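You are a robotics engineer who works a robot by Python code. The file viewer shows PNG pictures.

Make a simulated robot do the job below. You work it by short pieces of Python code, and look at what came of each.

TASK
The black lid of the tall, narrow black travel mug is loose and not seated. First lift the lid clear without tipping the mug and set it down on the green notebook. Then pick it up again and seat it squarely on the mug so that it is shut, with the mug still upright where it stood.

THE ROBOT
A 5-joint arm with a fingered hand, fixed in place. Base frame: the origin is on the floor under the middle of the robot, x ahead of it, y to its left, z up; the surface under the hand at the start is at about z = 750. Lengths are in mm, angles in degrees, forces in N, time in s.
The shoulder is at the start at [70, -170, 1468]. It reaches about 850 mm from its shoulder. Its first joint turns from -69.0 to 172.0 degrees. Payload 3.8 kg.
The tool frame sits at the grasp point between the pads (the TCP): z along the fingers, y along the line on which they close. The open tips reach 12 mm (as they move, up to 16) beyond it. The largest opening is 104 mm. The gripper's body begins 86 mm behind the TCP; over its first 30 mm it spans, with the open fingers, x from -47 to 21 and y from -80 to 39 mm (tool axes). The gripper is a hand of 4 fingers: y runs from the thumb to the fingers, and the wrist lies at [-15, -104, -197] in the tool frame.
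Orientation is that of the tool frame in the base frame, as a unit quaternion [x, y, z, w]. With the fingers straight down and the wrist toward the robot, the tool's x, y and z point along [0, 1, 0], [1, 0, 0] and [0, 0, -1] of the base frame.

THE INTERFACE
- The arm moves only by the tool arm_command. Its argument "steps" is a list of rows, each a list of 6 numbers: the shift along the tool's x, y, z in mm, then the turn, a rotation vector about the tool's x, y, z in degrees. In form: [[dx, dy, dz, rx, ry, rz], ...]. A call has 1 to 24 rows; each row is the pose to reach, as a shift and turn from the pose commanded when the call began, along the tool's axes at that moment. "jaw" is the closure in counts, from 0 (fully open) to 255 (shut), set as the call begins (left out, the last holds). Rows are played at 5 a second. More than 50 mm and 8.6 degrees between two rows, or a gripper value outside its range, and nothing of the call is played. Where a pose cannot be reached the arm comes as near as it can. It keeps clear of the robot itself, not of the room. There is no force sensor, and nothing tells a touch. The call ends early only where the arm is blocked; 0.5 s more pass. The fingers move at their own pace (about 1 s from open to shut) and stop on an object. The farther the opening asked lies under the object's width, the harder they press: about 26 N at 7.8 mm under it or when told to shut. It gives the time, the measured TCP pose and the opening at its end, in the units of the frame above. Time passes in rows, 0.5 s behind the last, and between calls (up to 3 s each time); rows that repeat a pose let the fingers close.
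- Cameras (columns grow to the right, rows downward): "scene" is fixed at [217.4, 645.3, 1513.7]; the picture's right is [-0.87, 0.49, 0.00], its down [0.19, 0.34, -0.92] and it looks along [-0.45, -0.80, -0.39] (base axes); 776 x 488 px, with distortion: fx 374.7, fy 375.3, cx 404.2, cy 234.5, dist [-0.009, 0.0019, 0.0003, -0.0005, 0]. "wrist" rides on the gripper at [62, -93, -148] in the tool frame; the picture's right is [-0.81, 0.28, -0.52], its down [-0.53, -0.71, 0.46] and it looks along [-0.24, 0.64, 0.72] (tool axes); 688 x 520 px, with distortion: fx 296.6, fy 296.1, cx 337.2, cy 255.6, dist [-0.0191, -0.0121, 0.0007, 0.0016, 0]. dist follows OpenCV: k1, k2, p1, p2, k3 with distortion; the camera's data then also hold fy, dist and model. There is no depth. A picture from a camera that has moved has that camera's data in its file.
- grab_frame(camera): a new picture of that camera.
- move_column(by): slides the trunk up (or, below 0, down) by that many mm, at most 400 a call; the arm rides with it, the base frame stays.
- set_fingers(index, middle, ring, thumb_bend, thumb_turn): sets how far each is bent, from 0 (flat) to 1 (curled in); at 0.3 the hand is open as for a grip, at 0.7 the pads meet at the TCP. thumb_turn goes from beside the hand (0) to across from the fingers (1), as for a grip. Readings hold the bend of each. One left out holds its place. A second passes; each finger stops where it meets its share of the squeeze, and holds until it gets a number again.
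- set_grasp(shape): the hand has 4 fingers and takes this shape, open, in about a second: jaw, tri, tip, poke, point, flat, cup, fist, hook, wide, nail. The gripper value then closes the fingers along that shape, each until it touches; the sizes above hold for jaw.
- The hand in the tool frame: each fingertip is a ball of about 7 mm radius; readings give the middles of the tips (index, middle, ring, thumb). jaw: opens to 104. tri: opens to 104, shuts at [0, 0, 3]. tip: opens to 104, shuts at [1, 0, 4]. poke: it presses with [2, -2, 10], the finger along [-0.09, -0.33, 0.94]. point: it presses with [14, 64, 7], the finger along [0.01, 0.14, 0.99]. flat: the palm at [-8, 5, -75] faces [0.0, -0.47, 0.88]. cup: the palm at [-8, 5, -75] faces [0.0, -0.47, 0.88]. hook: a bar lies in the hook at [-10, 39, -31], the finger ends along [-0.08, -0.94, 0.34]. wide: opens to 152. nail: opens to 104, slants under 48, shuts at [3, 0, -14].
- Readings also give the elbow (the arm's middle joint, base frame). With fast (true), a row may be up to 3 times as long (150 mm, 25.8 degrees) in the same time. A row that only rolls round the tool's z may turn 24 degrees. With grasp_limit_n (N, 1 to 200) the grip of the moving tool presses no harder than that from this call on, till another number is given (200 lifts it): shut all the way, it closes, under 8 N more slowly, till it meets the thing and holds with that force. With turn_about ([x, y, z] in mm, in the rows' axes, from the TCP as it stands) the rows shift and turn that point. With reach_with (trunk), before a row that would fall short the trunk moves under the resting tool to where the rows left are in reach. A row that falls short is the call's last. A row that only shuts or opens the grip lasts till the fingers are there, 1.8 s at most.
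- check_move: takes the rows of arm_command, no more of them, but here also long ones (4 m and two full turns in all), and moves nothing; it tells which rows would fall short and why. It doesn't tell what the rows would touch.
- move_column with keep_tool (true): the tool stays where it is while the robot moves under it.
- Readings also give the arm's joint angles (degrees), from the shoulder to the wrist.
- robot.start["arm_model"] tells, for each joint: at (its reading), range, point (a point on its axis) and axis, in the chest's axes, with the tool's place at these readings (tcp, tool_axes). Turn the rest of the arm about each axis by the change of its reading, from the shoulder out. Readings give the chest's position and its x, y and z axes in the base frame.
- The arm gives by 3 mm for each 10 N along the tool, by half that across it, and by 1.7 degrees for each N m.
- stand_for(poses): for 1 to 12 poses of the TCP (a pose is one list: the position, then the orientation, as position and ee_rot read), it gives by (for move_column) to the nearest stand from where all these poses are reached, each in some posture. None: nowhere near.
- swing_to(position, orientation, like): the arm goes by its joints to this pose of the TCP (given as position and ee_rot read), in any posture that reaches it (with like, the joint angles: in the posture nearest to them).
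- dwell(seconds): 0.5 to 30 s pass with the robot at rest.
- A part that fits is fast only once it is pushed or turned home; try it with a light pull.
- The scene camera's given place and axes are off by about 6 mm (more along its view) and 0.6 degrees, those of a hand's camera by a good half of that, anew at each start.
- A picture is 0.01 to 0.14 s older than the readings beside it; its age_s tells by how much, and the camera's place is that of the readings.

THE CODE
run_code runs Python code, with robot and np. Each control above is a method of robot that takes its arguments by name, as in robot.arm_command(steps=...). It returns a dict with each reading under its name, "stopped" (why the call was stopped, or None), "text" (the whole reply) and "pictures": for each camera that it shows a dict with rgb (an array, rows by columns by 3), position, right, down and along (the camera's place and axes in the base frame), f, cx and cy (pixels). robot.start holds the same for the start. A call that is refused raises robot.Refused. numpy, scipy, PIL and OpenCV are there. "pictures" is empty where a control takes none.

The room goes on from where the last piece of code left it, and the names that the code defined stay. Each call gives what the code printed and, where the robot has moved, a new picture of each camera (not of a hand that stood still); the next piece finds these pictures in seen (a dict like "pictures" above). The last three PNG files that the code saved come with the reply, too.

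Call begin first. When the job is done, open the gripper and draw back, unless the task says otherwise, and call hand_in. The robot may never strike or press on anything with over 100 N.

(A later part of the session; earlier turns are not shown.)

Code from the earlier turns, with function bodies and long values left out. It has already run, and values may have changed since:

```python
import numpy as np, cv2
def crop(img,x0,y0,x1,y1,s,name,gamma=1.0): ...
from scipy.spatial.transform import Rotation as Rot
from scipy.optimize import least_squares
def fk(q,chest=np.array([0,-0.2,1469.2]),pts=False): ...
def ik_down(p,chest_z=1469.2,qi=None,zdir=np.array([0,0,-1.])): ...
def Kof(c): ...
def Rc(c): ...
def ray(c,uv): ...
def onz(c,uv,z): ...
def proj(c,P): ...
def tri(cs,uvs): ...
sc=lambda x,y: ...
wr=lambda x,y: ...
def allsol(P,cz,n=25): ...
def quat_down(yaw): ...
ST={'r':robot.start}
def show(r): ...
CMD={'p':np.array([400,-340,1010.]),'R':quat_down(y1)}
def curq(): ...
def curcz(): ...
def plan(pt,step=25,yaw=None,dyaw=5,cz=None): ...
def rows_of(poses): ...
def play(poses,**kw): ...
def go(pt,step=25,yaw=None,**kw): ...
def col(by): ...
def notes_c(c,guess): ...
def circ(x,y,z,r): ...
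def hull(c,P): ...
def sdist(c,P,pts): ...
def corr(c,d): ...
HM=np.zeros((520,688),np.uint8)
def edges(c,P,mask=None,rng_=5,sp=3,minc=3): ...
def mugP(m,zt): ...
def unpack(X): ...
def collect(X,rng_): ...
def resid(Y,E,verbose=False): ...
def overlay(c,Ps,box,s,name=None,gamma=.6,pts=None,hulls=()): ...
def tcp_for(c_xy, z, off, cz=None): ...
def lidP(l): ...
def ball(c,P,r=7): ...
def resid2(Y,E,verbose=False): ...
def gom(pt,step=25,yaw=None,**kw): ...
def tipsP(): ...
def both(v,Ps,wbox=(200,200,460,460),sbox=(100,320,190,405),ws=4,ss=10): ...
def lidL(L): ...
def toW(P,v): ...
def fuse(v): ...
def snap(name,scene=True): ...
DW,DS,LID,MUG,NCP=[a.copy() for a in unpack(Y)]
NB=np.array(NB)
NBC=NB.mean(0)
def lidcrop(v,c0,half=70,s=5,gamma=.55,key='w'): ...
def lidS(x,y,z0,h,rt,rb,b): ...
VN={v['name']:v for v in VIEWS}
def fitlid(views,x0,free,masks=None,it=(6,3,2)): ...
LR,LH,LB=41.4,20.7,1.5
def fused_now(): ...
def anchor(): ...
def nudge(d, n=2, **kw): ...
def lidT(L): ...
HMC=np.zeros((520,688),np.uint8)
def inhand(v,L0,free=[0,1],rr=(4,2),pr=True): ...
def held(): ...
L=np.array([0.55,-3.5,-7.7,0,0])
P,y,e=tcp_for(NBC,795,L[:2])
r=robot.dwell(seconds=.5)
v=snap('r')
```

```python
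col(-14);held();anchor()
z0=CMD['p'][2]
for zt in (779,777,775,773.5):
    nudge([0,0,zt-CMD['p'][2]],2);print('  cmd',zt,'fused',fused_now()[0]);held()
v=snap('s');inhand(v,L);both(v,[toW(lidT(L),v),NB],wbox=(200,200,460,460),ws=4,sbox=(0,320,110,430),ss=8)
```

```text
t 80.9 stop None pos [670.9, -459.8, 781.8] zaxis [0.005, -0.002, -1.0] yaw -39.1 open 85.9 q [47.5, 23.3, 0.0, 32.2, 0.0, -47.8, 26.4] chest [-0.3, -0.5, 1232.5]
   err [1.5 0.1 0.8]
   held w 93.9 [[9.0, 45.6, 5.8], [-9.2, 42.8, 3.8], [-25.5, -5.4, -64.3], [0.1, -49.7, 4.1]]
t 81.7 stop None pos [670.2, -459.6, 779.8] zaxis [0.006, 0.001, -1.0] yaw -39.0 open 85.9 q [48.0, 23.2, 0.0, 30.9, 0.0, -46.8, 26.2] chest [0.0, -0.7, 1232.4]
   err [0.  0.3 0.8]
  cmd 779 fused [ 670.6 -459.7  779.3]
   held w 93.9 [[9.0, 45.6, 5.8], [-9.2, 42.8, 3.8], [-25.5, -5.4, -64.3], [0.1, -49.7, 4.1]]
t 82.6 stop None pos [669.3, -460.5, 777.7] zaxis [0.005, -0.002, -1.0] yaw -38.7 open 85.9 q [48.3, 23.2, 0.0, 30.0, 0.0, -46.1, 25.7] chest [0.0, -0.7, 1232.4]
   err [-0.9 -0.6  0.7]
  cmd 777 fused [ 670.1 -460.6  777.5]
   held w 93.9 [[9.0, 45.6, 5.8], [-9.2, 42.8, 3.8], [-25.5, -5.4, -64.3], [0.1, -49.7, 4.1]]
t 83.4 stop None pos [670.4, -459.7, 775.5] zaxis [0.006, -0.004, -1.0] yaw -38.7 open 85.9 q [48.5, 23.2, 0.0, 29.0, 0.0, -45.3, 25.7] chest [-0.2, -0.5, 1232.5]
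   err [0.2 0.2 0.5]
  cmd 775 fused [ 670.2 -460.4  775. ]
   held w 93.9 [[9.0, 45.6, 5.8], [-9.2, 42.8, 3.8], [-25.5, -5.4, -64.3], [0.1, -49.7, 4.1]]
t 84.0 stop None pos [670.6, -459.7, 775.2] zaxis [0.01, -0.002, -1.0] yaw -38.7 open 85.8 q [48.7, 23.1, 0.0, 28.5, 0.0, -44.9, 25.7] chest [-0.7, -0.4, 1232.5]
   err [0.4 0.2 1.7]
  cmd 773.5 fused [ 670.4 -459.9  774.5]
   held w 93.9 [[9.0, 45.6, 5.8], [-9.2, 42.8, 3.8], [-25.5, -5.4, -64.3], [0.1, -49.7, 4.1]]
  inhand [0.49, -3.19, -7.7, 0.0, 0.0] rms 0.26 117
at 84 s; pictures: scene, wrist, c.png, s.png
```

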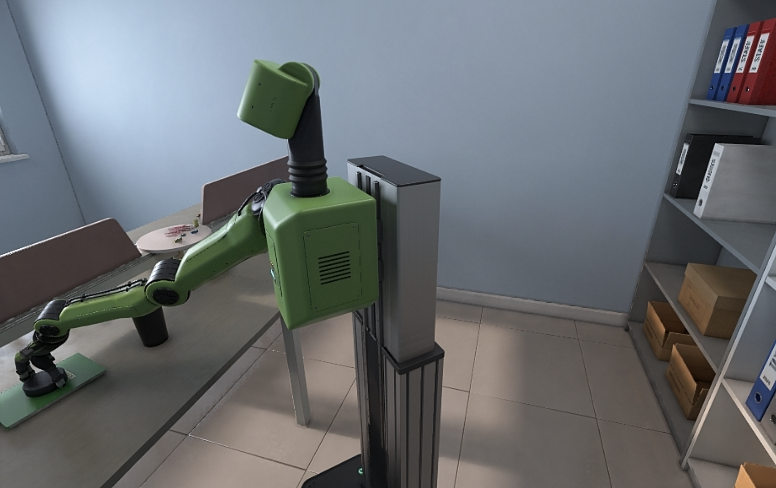

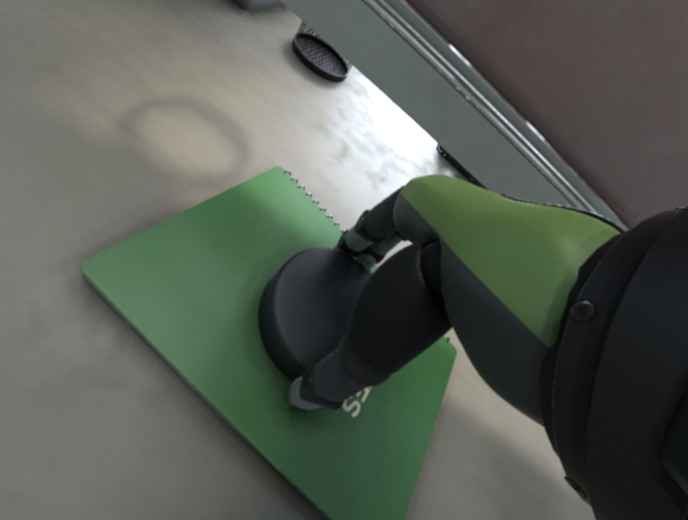

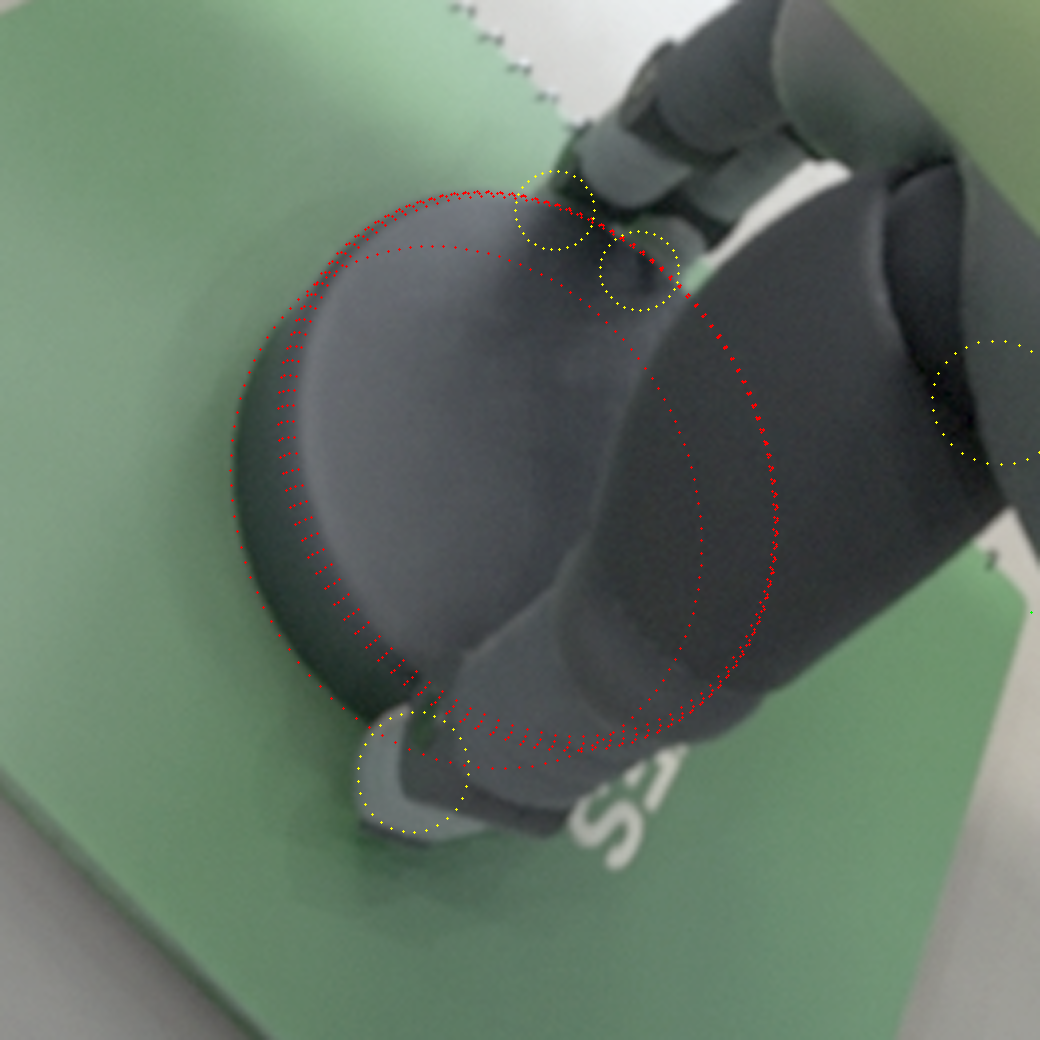

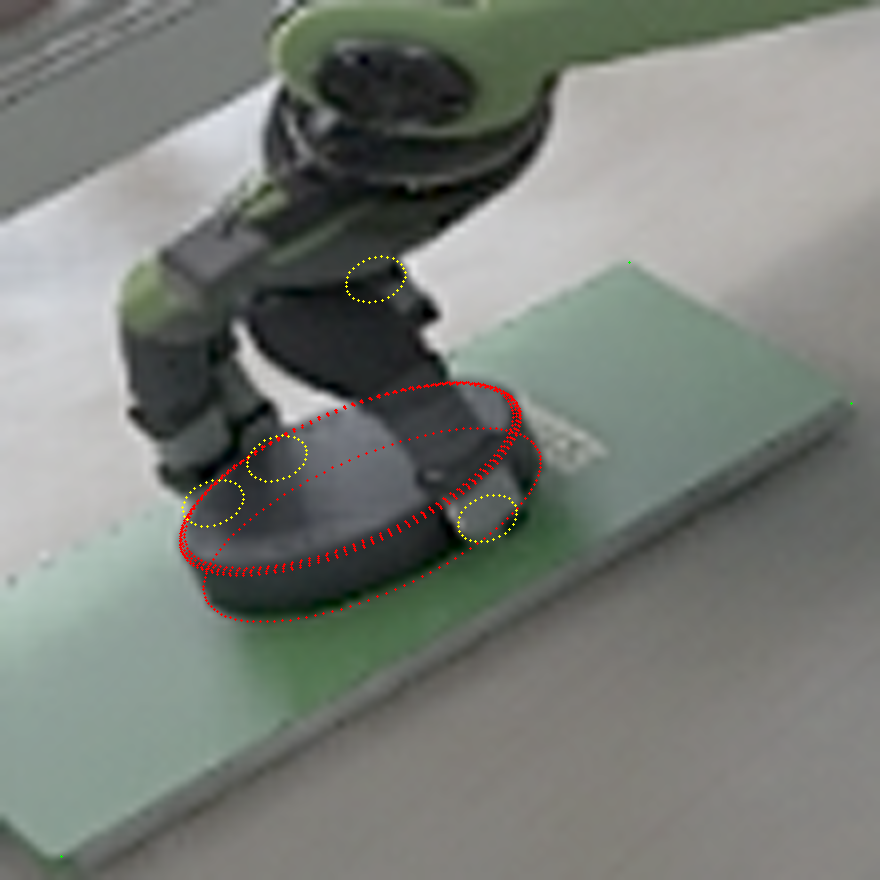

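```python
nudge([0,0,1.2],1)
r=robot.arm_command(steps=[[0]*6]*6,jaw=0);show(r);print(r['fingertips'])
nudge([0,0,25],5)
col(80)
r=robot.dwell(seconds=3);show(r)
v=snap('t');x=fitlid([(v,'w')],[667.5,-457.5,762,LH,LR,LR,LB],[0,1]);
both(v,[lidS(*x),NB],wbox=(100,200,460,520),ws=3,sbox=(0,300,130,440),ss=7)
```

```text
t 84.7 stop None pos [669.6, -458.8, 775.8] zaxis [0.007, -0.001, -1.0] yaw -38.7 open 85.8 q [48.3, 23.1, 0.0, 29.5, 0.0, -45.6, 25.8] chest [-0.2, -0.5, 1232.4]
   err [-0.6  1.1  1.1]
t 90.9 stop None pos [670.0, -458.5, 775.5] zaxis [0.007, -0.001, -1.0] yaw -38.7 open 97.6 q [48.5, 23.1, 0.0, 29.2, 0.0, -45.5, 25.7] chest [0.0, -0.7, 1232.5]
[[8.2, 55.1, 4.0], [-8.7, 59.7, 4.1], [-25.2, -7.5, -55.2], [0.2, -58.9, 1.7]]
t 92.5 stop None pos [670.0, -458.8, 798.6] zaxis [0.007, -0.006, -1.0] yaw -39.9 open 97.6 q [46.1, 23.7, 0.0, 38.4, 0.0, -52.8, 27.4] chest [0.0, -0.7, 1232.4]
   err [-0.2  1.1 -1.1]
t 94.0 stop None pos [670.2, -459.2, 878.8] zaxis [0.004, -0.003, -1.0] yaw -39.8 open 97.6 q [46.1, 23.7, 0.0, 38.3, 0.0, -52.8, 27.4] chest [0.3, 0.1, 1312.1]
   err [ 0.   0.7 -0.9]
t 97.2 stop None pos [669.4, -460.3, 879.4] zaxis [0.005, -0.006, -1.0] yaw -39.9 open 97.7 q [46.1, 23.7, 0.0, 38.4, 0.0, -52.9, 27.4] chest [0.0, 0.4, 1312.1]
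[666.94, -457.15, 762.0, 20.7, 41.4, 41.4, 1.5] rms 0.46 [112]
at 98 s; pictures: scene, wrist, c.png, s.png
```

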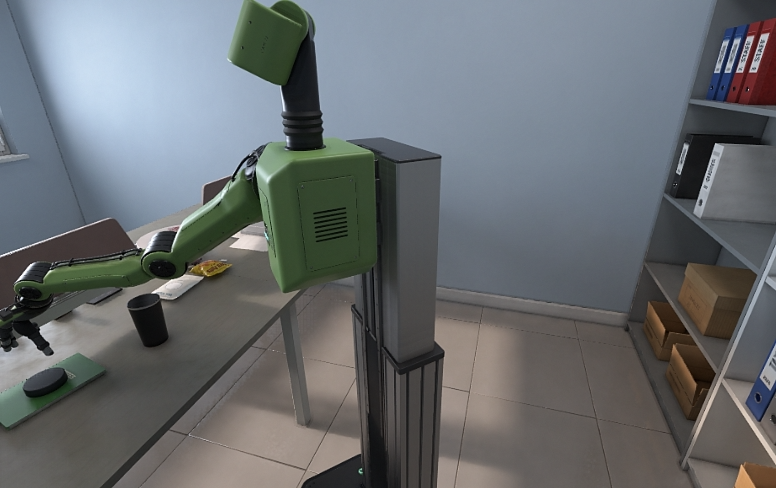

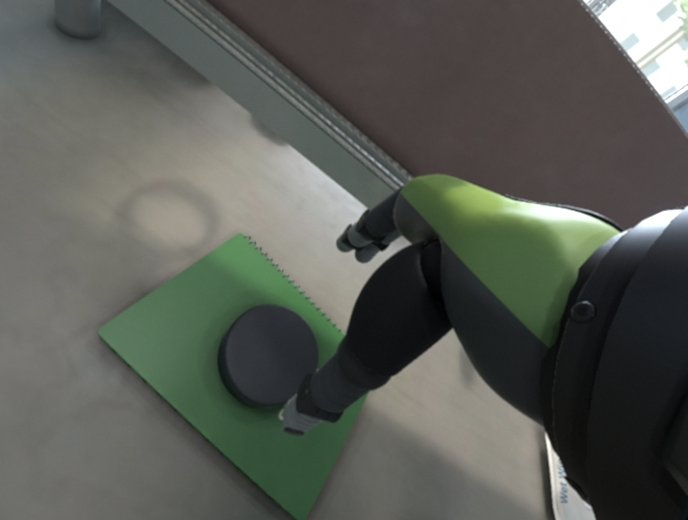

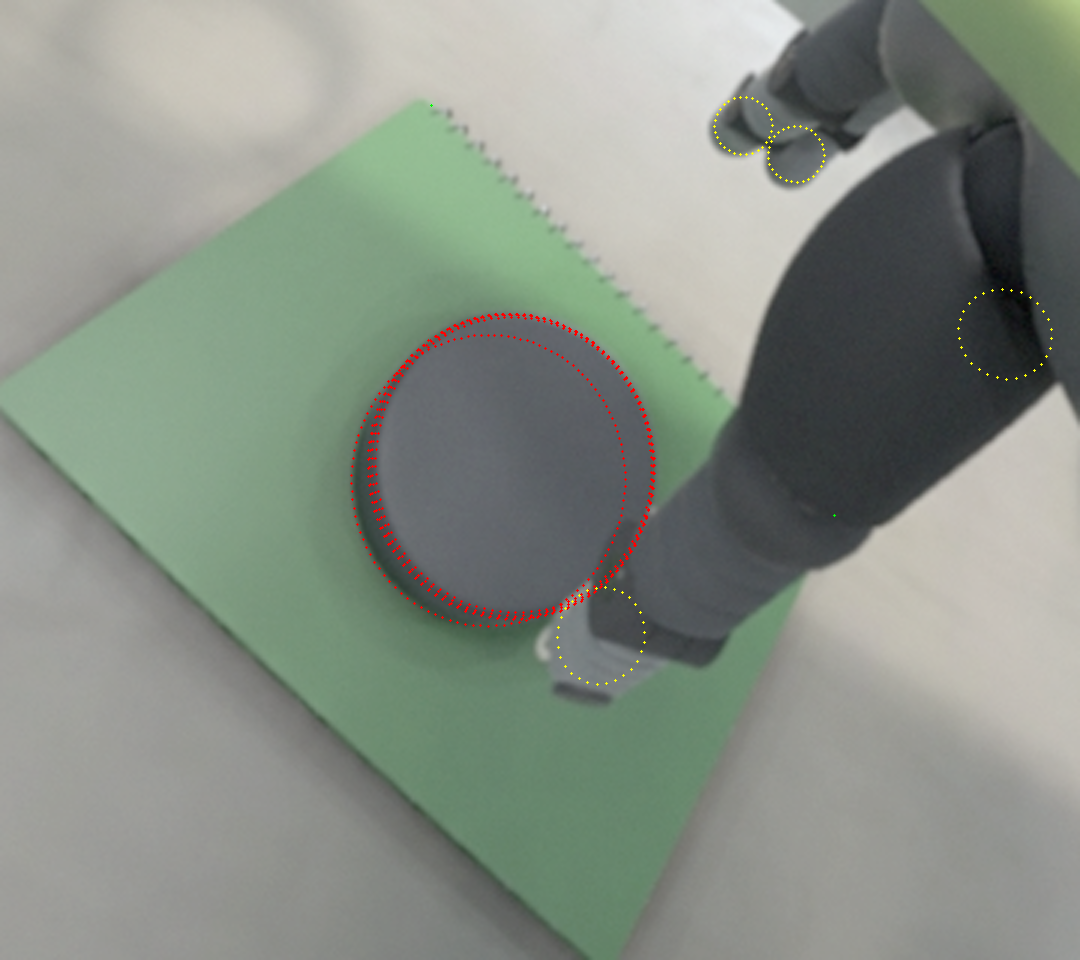

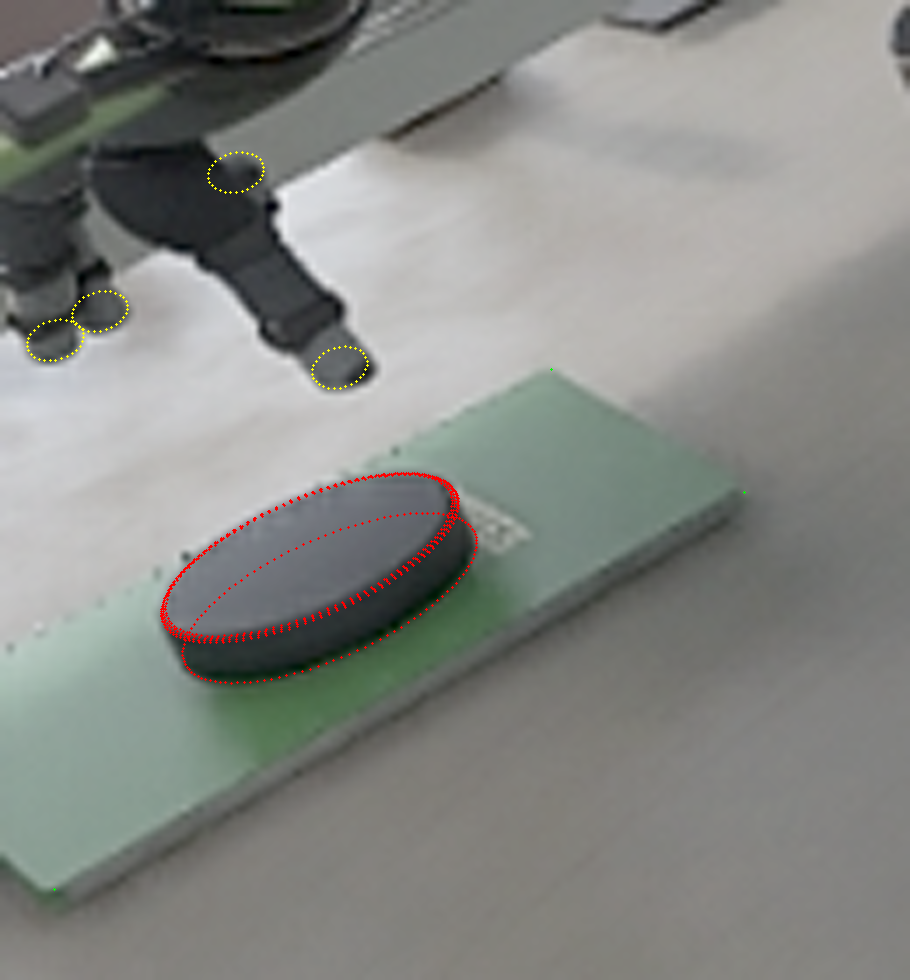

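```python
LNB=x.copy()
col(165)
r=robot.set_grasp(shape='tri');show(r);print(r['fingertips'])
gom([520,-490,975],20)
gom([430,-546,945],15);r=robot.dwell(seconds=.5);show(r);va=snap('u')
def mugP2(m): return np.vstack([circ(m[0],m[1],m[2],m[3]),circ(m[0],m[1],750.3,m[4])])
def fitmug(vs,m0,free=[0,1],rr=(4,2),mask=None):
    x=np.array(m0,float);mask=HM if mask is None else mask
    for r_ in rr:
        cs=[corr(v['w'],DW) for v in vs];E=[edges(c,mugP2(x),mask,r_,1.5) for c in cs]
        def f(z):
            xx=x.copy();xx[free]=z;return np.concatenate([sdist(c,mugP2(xx),e) for c,e in zip(cs,E)])
        s=least_squares(f,x[free],loss='soft_l1',f_scale=.5);x[free]=s.x
    print('  mug',np.round(x,2).tolist(),'rms %.2f'%s.fun.std(),[len(e) for e in E]);return x
m1=fitmug([va],MUG)
both(va,[mugP2(m1)],sbox=(105,235,205,355),ss=8)
```

```text
t 102.0 stop None pos [670.2, -458.6, 1044.9] zaxis [0.005, -0.006, -1.0] yaw -39.9 open 97.7 q [46.0, 23.8, 0.0, 39.2, 0.0, -53.6, 27.4] chest [0.7, -0.7, 1474.0]
   err [0.  1.3 0.2]
t 103.1 stop None pos [671.1, -459.0, 1044.0] zaxis [0.004, -0.005, -1.0] yaw -40.1 open 97.7 q [46.0, 23.8, 0.0, 39.2, 0.0, -53.6, 27.4] chest [0.4, -0.3, 1474.1]
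[[7.2, 57.0, 3.5], [-8.7, 59.7, 4.1], [-25.2, -7.5, -55.2], [0.2, -58.9, 1.7]]
t 105.8 stop None pos [517.4, -487.7, 976.7] zaxis [-0.004, -0.001, -1.0] yaw -59.3 open 97.7 q [15.1, 31.2, 0.0, 71.9, 0.0, -66.9, 56.2] chest [0.8, -0.2, 1474.1]
   err [-2.6  2.3  1.7]
t 108.0 stop None pos [431.9, -547.9, 945.6] zaxis [0.008, 0.003, -1.0] yaw -82.3 open 97.7 q [7.5, 36.6, 0.0, 70.1, 0.0, -71.2, 79.6] chest [0.3, -0.6, 1474.1]
   err [ 1.9 -1.9  0.6]
t 108.6 stop None pos [432.0, -547.7, 945.9] zaxis [0.004, 0.0, -1.0] yaw -82.2 open 97.7 q [7.5, 36.6, 0.0, 70.2, 0.0, -71.2, 79.5] chest [0.3, -0.4, 1474.1]
  mug [430.3, -546.38, 893.53, 40.71, 33.38] rms 0.46 [156]
at 109 s; pictures: scene, wrist, c.png, s.png
```

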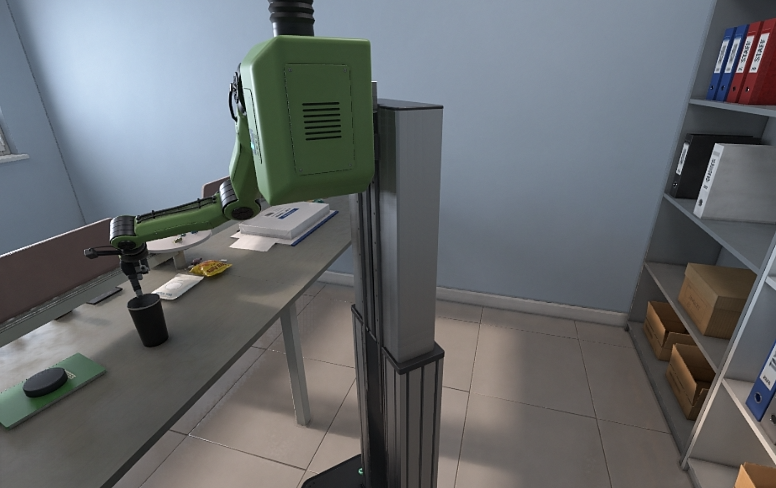

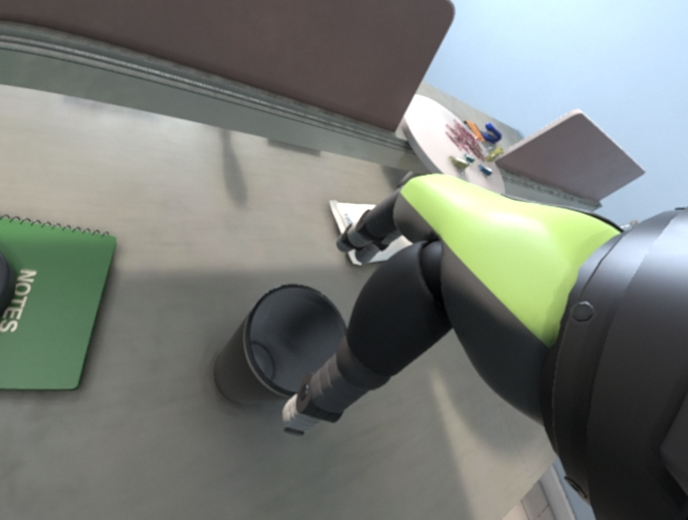

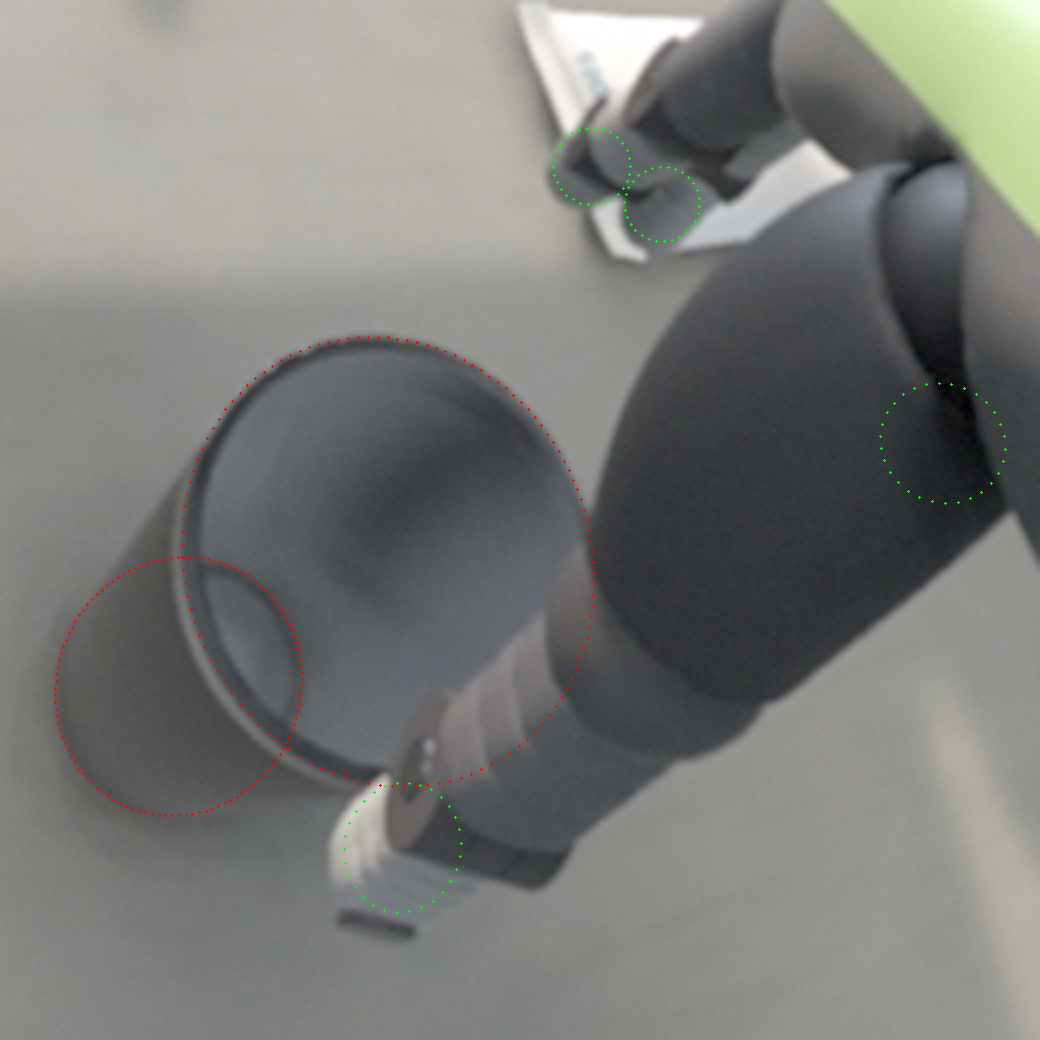

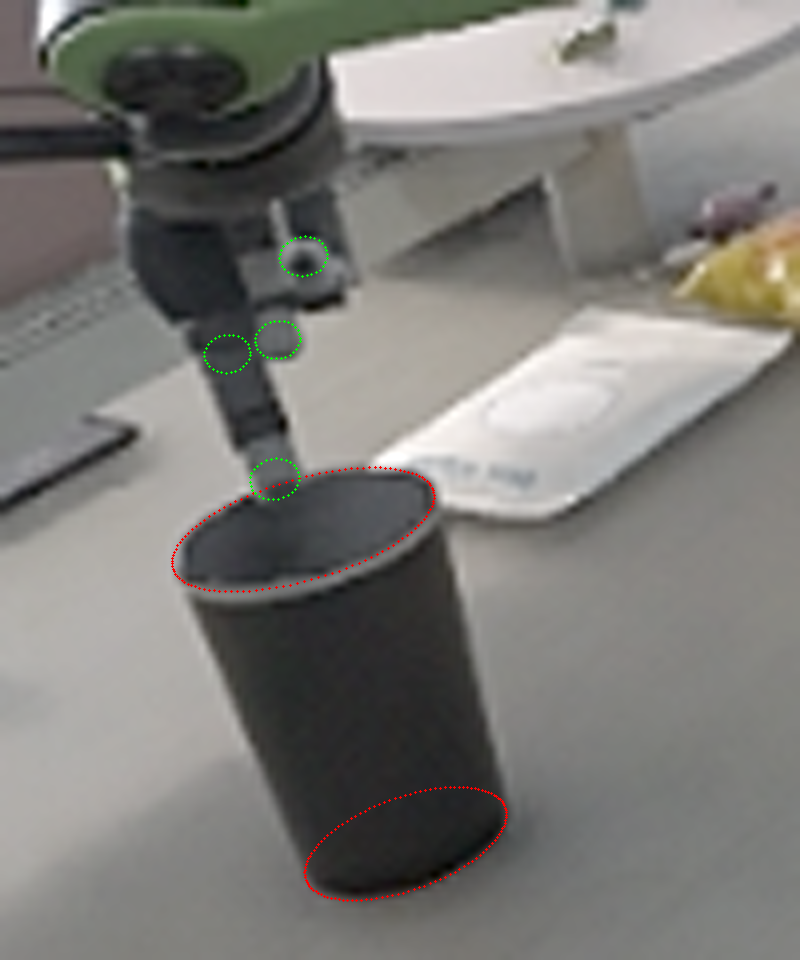

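```python
gom([430,-546.4,925],6);r=robot.dwell(seconds=.5);show(r);vb=snap('v');fitmug([vb],MUG)
gom([430,-546.4,910],5);r=robot.dwell(seconds=.5);show(r);vc=snap('w');fitmug([vc],MUG)
fitmug([vc],MUG,[0,1,2])
m2=fitmug([va,vb,vc,VN['b'],VN['c']],MUG,[0,1,2,3,4])
both(vc,[mugP2(m2)],sbox=(105,235,205,355),ss=8)
```

```text
t 112.4 stop None pos [429.1, -546.2, 924.1] zaxis [-0.004, 0.002, -1.0] yaw -76.7 open 97.7 q [6.4, 35.7, 0.0, 67.3, 0.0, -64.7, 75.3] chest [0.4, -0.4, 1474.1]
   err [-0.9  0.2 -0.9]
t 113.0 stop None pos [429.3, -546.1, 924.3] zaxis [-0.004, 0.004, -1.0] yaw -76.7 open 97.7 q [6.4, 35.8, 0.0, 67.4, 0.0, -64.7, 75.3] chest [0.4, -0.4, 1474.1]
  mug [429.87, -546.53, 893.53, 40.71, 33.38] rms 0.42 [164]
t 114.6 stop None pos [427.9, -546.2, 911.0] zaxis [-0.005, 0.003, -1.0] yaw -72.8 open 97.7 q [6.2, 35.2, 0.0, 64.8, 0.0, -59.8, 72.4] chest [0.2, -0.5, 1474.1]
   err [-2.1  0.2  1. ]
t 115.2 stop None pos [428.2, -546.2, 911.3] zaxis [-0.002, 0.002, -1.0] yaw -72.8 open 97.7 q [6.2, 35.2, 0.0, 64.9, 0.0, -59.8, 72.4] chest [0.3, -0.4, 1474.1]
  mug [429.82, -546.25, 893.53, 40.71, 33.38] rms 0.45 [162]
  mug [429.76, -546.05, 894.01, 40.71, 33.38] rms 0.42 [161]
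  mug [429.64, -547.23, 892.78, 40.71, 34.29] rms 0.44 [157, 164, 161, 189, 232]
at 116 s; pictures: scene, wrist, c.png, s.png
```

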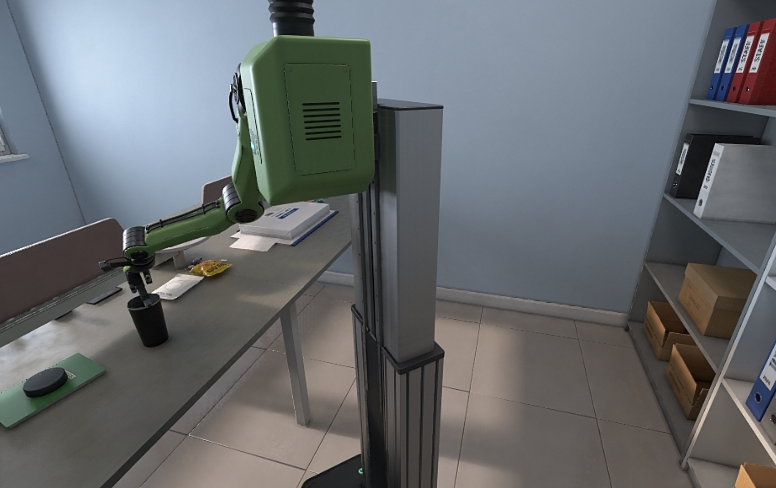

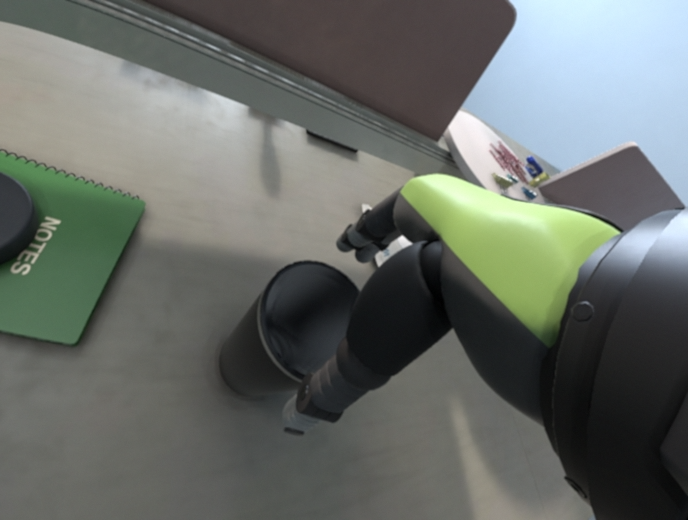

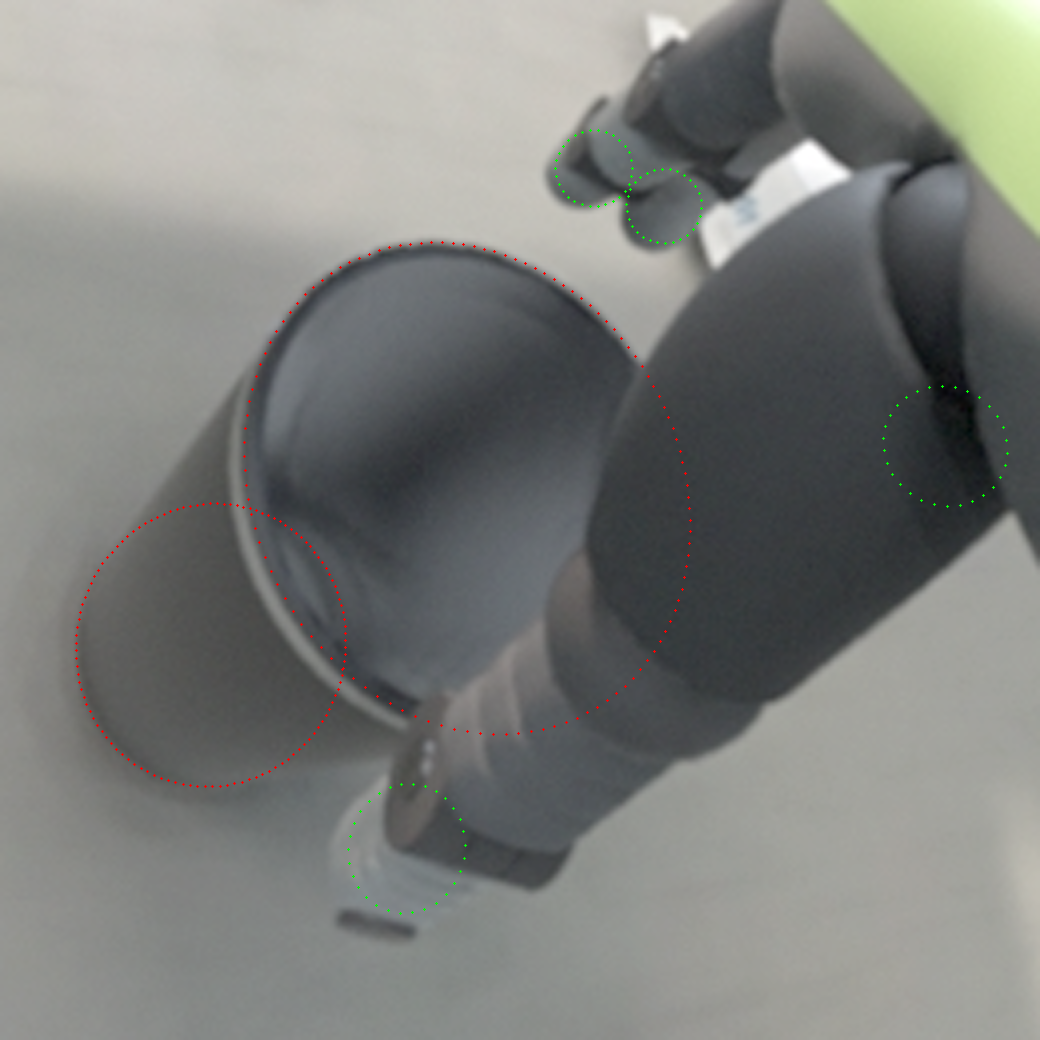

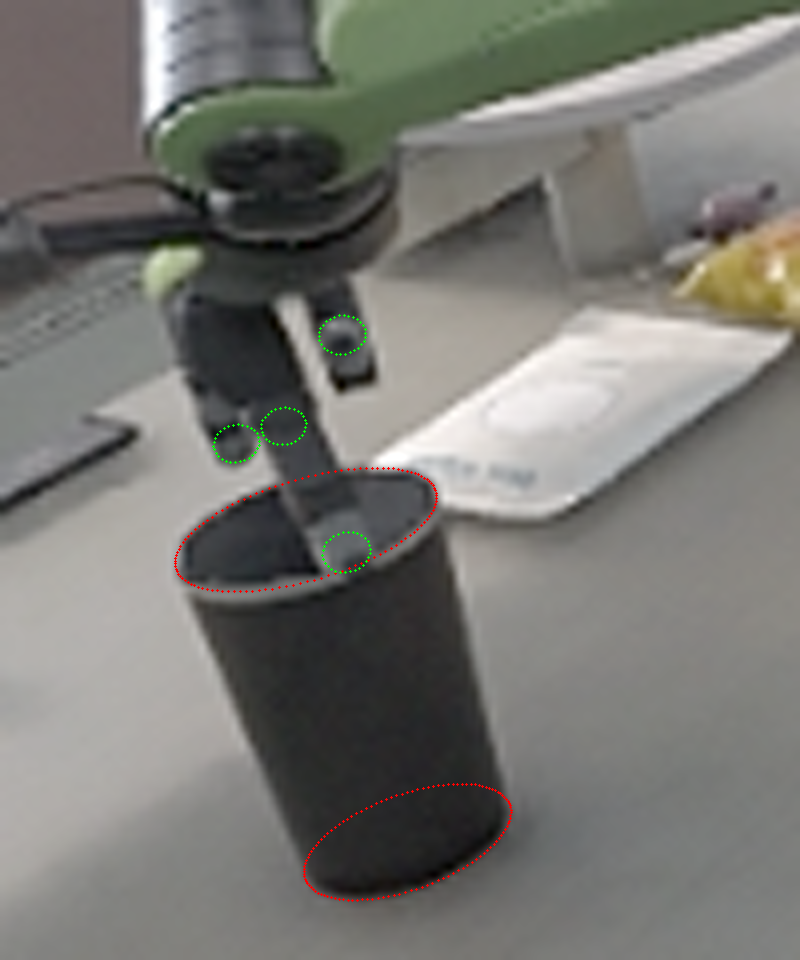

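```python
MUG=np.array([429.9,-546.4,893.4,40.7,33.9])
gom([430,-546,965],12)
gom([520,-490,990],20)
P,y,e=tcp_for(LNB,1035,[0,-1.5]);gom(P,20)
col(-225)
P,y,e=tcp_for(LNB,795,[0,-1.5]);gom(P,6)
r=robot.dwell(seconds=.5);show(r);v=snap('x');x=fitlid([(v,'w')],LNB,[0,1]);print(v['pos'])
both(v,[lidS(*x)],sbox=(0,320,110,430),ss=8)
```

```text
t 119.0 stop None pos [429.6, -548.0, 965.6] zaxis [0.002, -0.004, -1.0] yaw -88.1 open 97.7 q [8.3, 37.4, 0.0, 72.9, 0.0, -78.1, 83.6] chest [0.6, -0.3, 1474.1]
   err [-0.4 -2.   0.6]
t 120.8 stop None pos [520.5, -488.4, 988.5] zaxis [-0.008, 0.006, -1.0] yaw -61.0 open 97.7 q [16.2, 31.5, 0.0, 73.1, 0.0, -70.2, 57.1] chest [0.4, 0.0, 1473.6]
   err [ 0.5  1.6 -1.5]
t 123.3 stop None pos [668.9, -457.1, 1038.4] zaxis [0.007, -0.001, -1.0] yaw -40.1 open 97.7 q [45.0, 23.6, 0.0, 39.9, 0.0, -53.3, 28.1] chest [0.4, -0.2, 1473.6]
   err [0.8 1.  3.4]
t 126.6 stop None pos [667.4, -457.4, 813.9] zaxis [0.009, -0.0, -1.0] yaw -40.1 open 97.7 q [45.2, 23.6, 0.0, 38.6, 0.0, -52.1, 28.1] chest [-1.2, 0.3, 1255.1]
   err [-0.7  0.7  3.9]
t 128.2 stop None pos [668.2, -458.3, 794.1] zaxis [-0.001, 0.002, -1.0] yaw -38.7 open 97.7 q [48.0, 23.0, 0.0, 30.2, 0.0, -46.5, 25.8] chest [-0.4, -0.4, 1252.0]
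   err [ 0.1 -0.2 -0.9]
t 128.8 stop None pos [668.0, -458.3, 793.9] zaxis [-0.003, 0.001, -1.0] yaw -38.7 open 97.7 q [48.0, 23.1, 0.0, 30.2, 0.0, -46.5, 25.8] chest [-0.4, -0.5, 1252.0]
[667.25, -457.17, 762.0, 20.7, 41.4, 41.4, 1.5] rms 0.32 [109]
[ 668.1 -458.6  794.1]
at 129 s; pictures: scene, wrist, c.png, s.png
```

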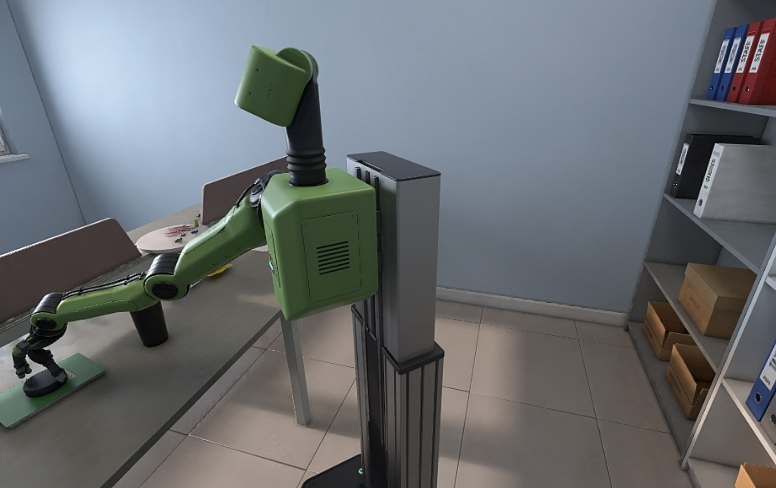

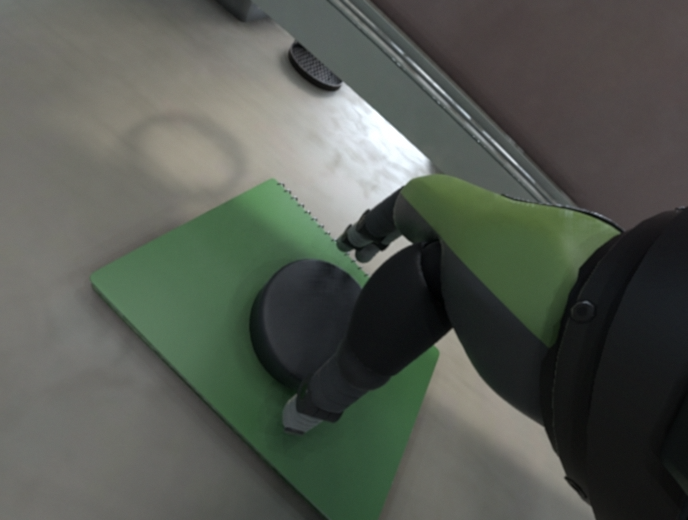

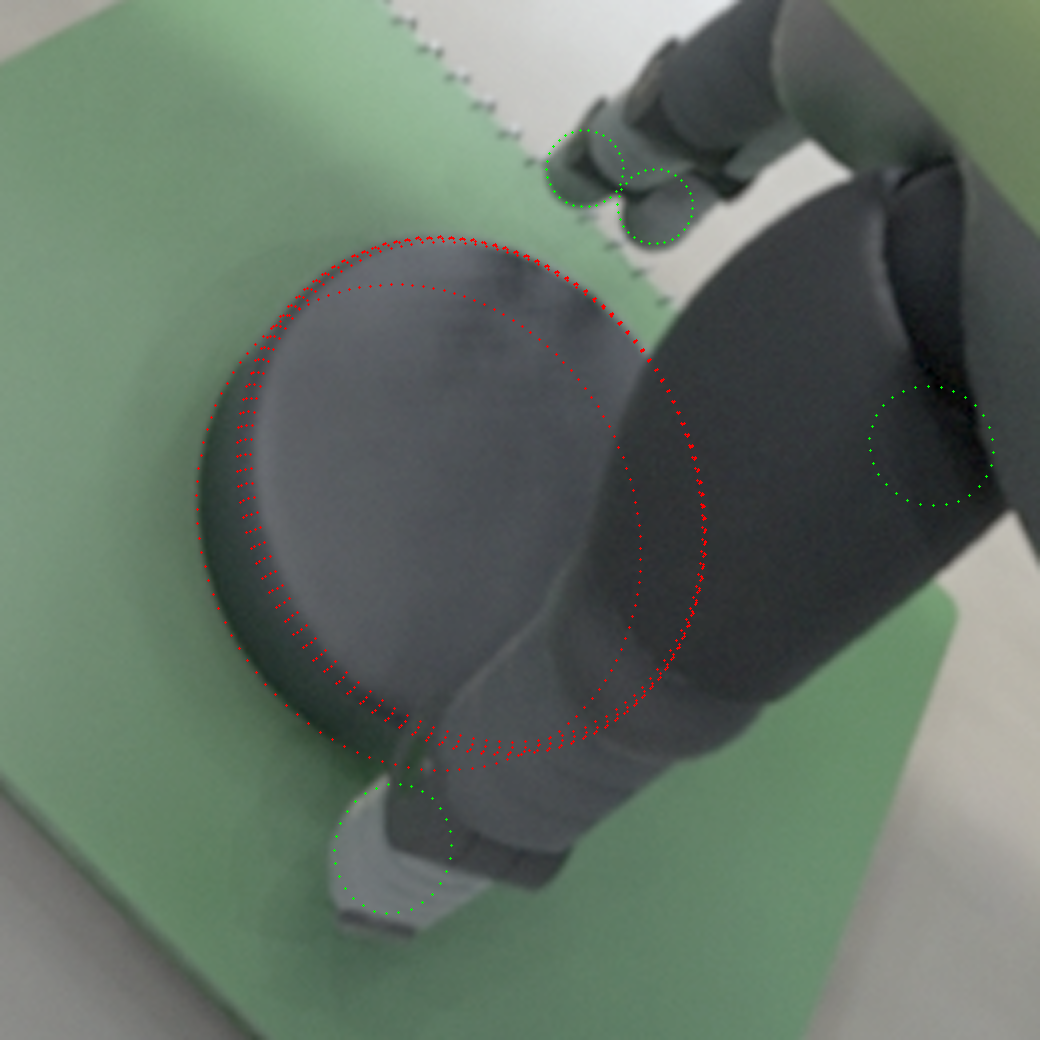

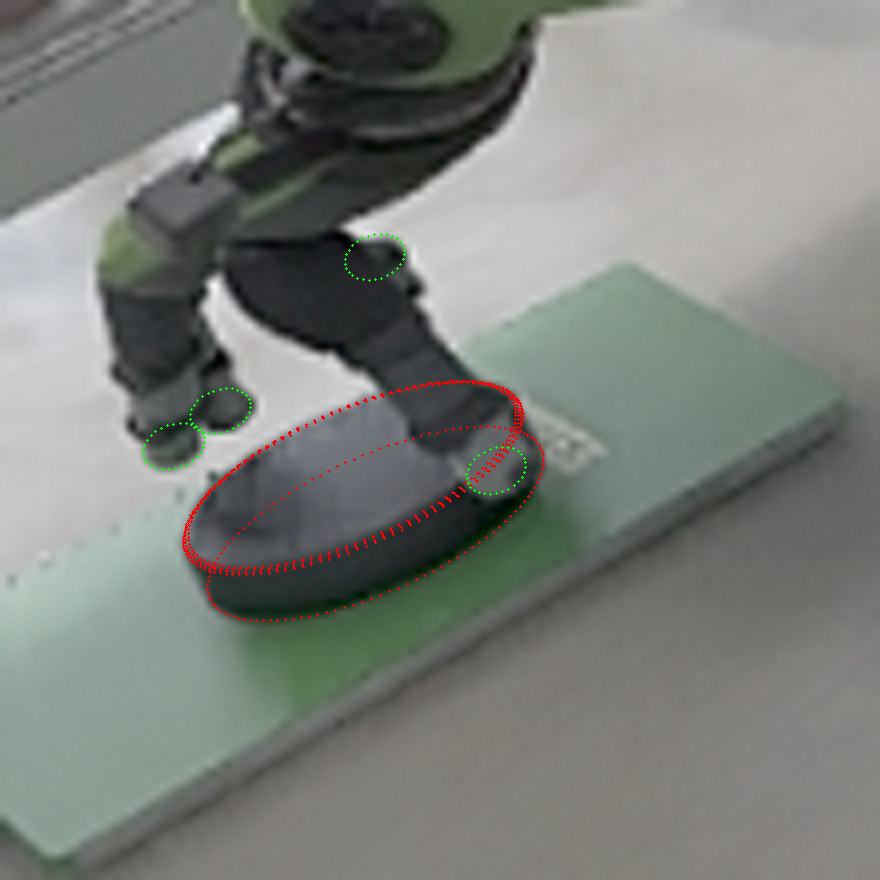

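```python
col(-12)
r=robot.dwell(seconds=.5);show(r);v=snap('y',False);x=fitlid([(v,'w')],LNB,[0,1]);print(v['pos'])
CMD['p']=v['pos'].copy();CMD['R']=Rot.from_quat(v['rot'])
P,y,e=tcp_for(x,775.0,[0,-1.5]);go(P,3);print('fused',fused_now()[0])
r=robot.arm_command(steps=[[0]*6]*6,jaw=255,grasp_limit_n=12);show(r);print(r['fingertips'],r['bend'])
v=snap('z');vg=v;L=np.array([0,-2,v['pos'][2]-762-LH,0,0]);L=inhand(v,L);L0=L.copy();print(v['pos'])
nudge([0,0,7],3)
for k in range(3):
    r=robot.dwell(seconds=3);ST['r']=r;print(r['t'],r['opening'],r['fingertips'],r['bend'])
    v=snap('z%d'%k,k==2);inhand(v,L)
both(v,[toW(lidT(L),v)],sbox=(0,320,110,430),ss=8)
```

```text
t 132.1 stop None pos [668.2, -456.7, 783.0] zaxis [-0.001, 0.002, -1.0] yaw -38.7 open 97.7 q [48.1, 23.0, 0.0, 29.7, 0.0, -46.1, 25.8] chest [-0.5, -0.6, 1242.3]
   err [0.1 1.4 0. ]
t 132.7 stop None pos [668.4, -456.6, 782.5] zaxis [-0.001, 0.002, -1.0] yaw -38.7 open 97.7 q [48.1, 23.0, 0.0, 29.7, 0.0, -46.1, 25.8] chest [-0.2, -0.9, 1242.3]
[667.75, -456.77, 762.0, 20.7, 41.4, 41.4, 1.5] rms 0.37 [101]
[ 668.4 -457.9  782.2]
t 134.4 stop None pos [670.1, -458.4, 775.1] zaxis [-0.004, 0.0, -1.0] yaw -37.7 open 97.7 q [50.6, 22.8, 0.0, 23.4, 0.0, -42.0, 24.1] chest [-0.2, -0.8, 1242.3]
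   err [ 1.2 -0.7  0.1]
fused [ 669.8 -458.7  775.1]
t 136.8 stop None pos [669.3, -459.2, 775.7] zaxis [-0.004, -0.002, -1.0] yaw -37.7 open 86.6 q [50.5, 22.8, 0.0, 23.7, 0.0, -42.0, 24.1] chest [-0.3, -0.8, 1242.3]
[[8.3, 46.0, 5.8], [-8.1, 42.7, 4.1], [-25.2, -7.5, -61.4], [0.5, -48.9, 4.2]] [0.38, 0.43, 0.99, 0.35, 0.98]
  inhand [0.63, -2.64, -7.27, 0.0, 0.0] rms 0.30 117
[ 669.9 -459.   775.4]
t 137.8 stop None pos [669.7, -458.5, 783.3] zaxis [-0.004, -0.002, -1.0] yaw -38.3 open 85.2 q [48.6, 23.0, 0.0, 28.8, 0.0, -45.6, 25.1] chest [-0.1, -0.9, 1242.3]
   err [ 0.8 -0.8  1.3]
140.8 84.6 [[7.8, 44.5, 5.6], [-8.9, 42.2, 4.7], [-25.2, -4.3, -65.5], [0.8, -48.8, 3.6]] [0.39, 0.43, 1.0, 0.36, 0.99]
  inhand [0.22, -3.26, -7.27, 0.0, 0.0] rms 0.38 97
143.8 84.6 [[7.8, 44.5, 5.6], [-8.9, 42.2, 4.7], [-25.2, -4.3, -65.5], [0.8, -48.8, 3.6]] [0.39, 0.43, 1.0, 0.36, 0.99]
  inhand [0.21, -3.23, -7.27, 0.0, 0.0] rms 0.35 95
146.8 84.6 [[7.8, 44.5, 5.6], [-8.9, 42.2, 4.7], [-25.2, -4.3, -65.5], [0.8, -48.8, 3.6]] [0.39, 0.43, 1.0, 0.36, 0.99]
  inhand [0.22, -3.21, -7.27, 0.0, 0.0] rms 0.34 93
at 147 s; pictures: scene, wrist, c.png, s.png
```

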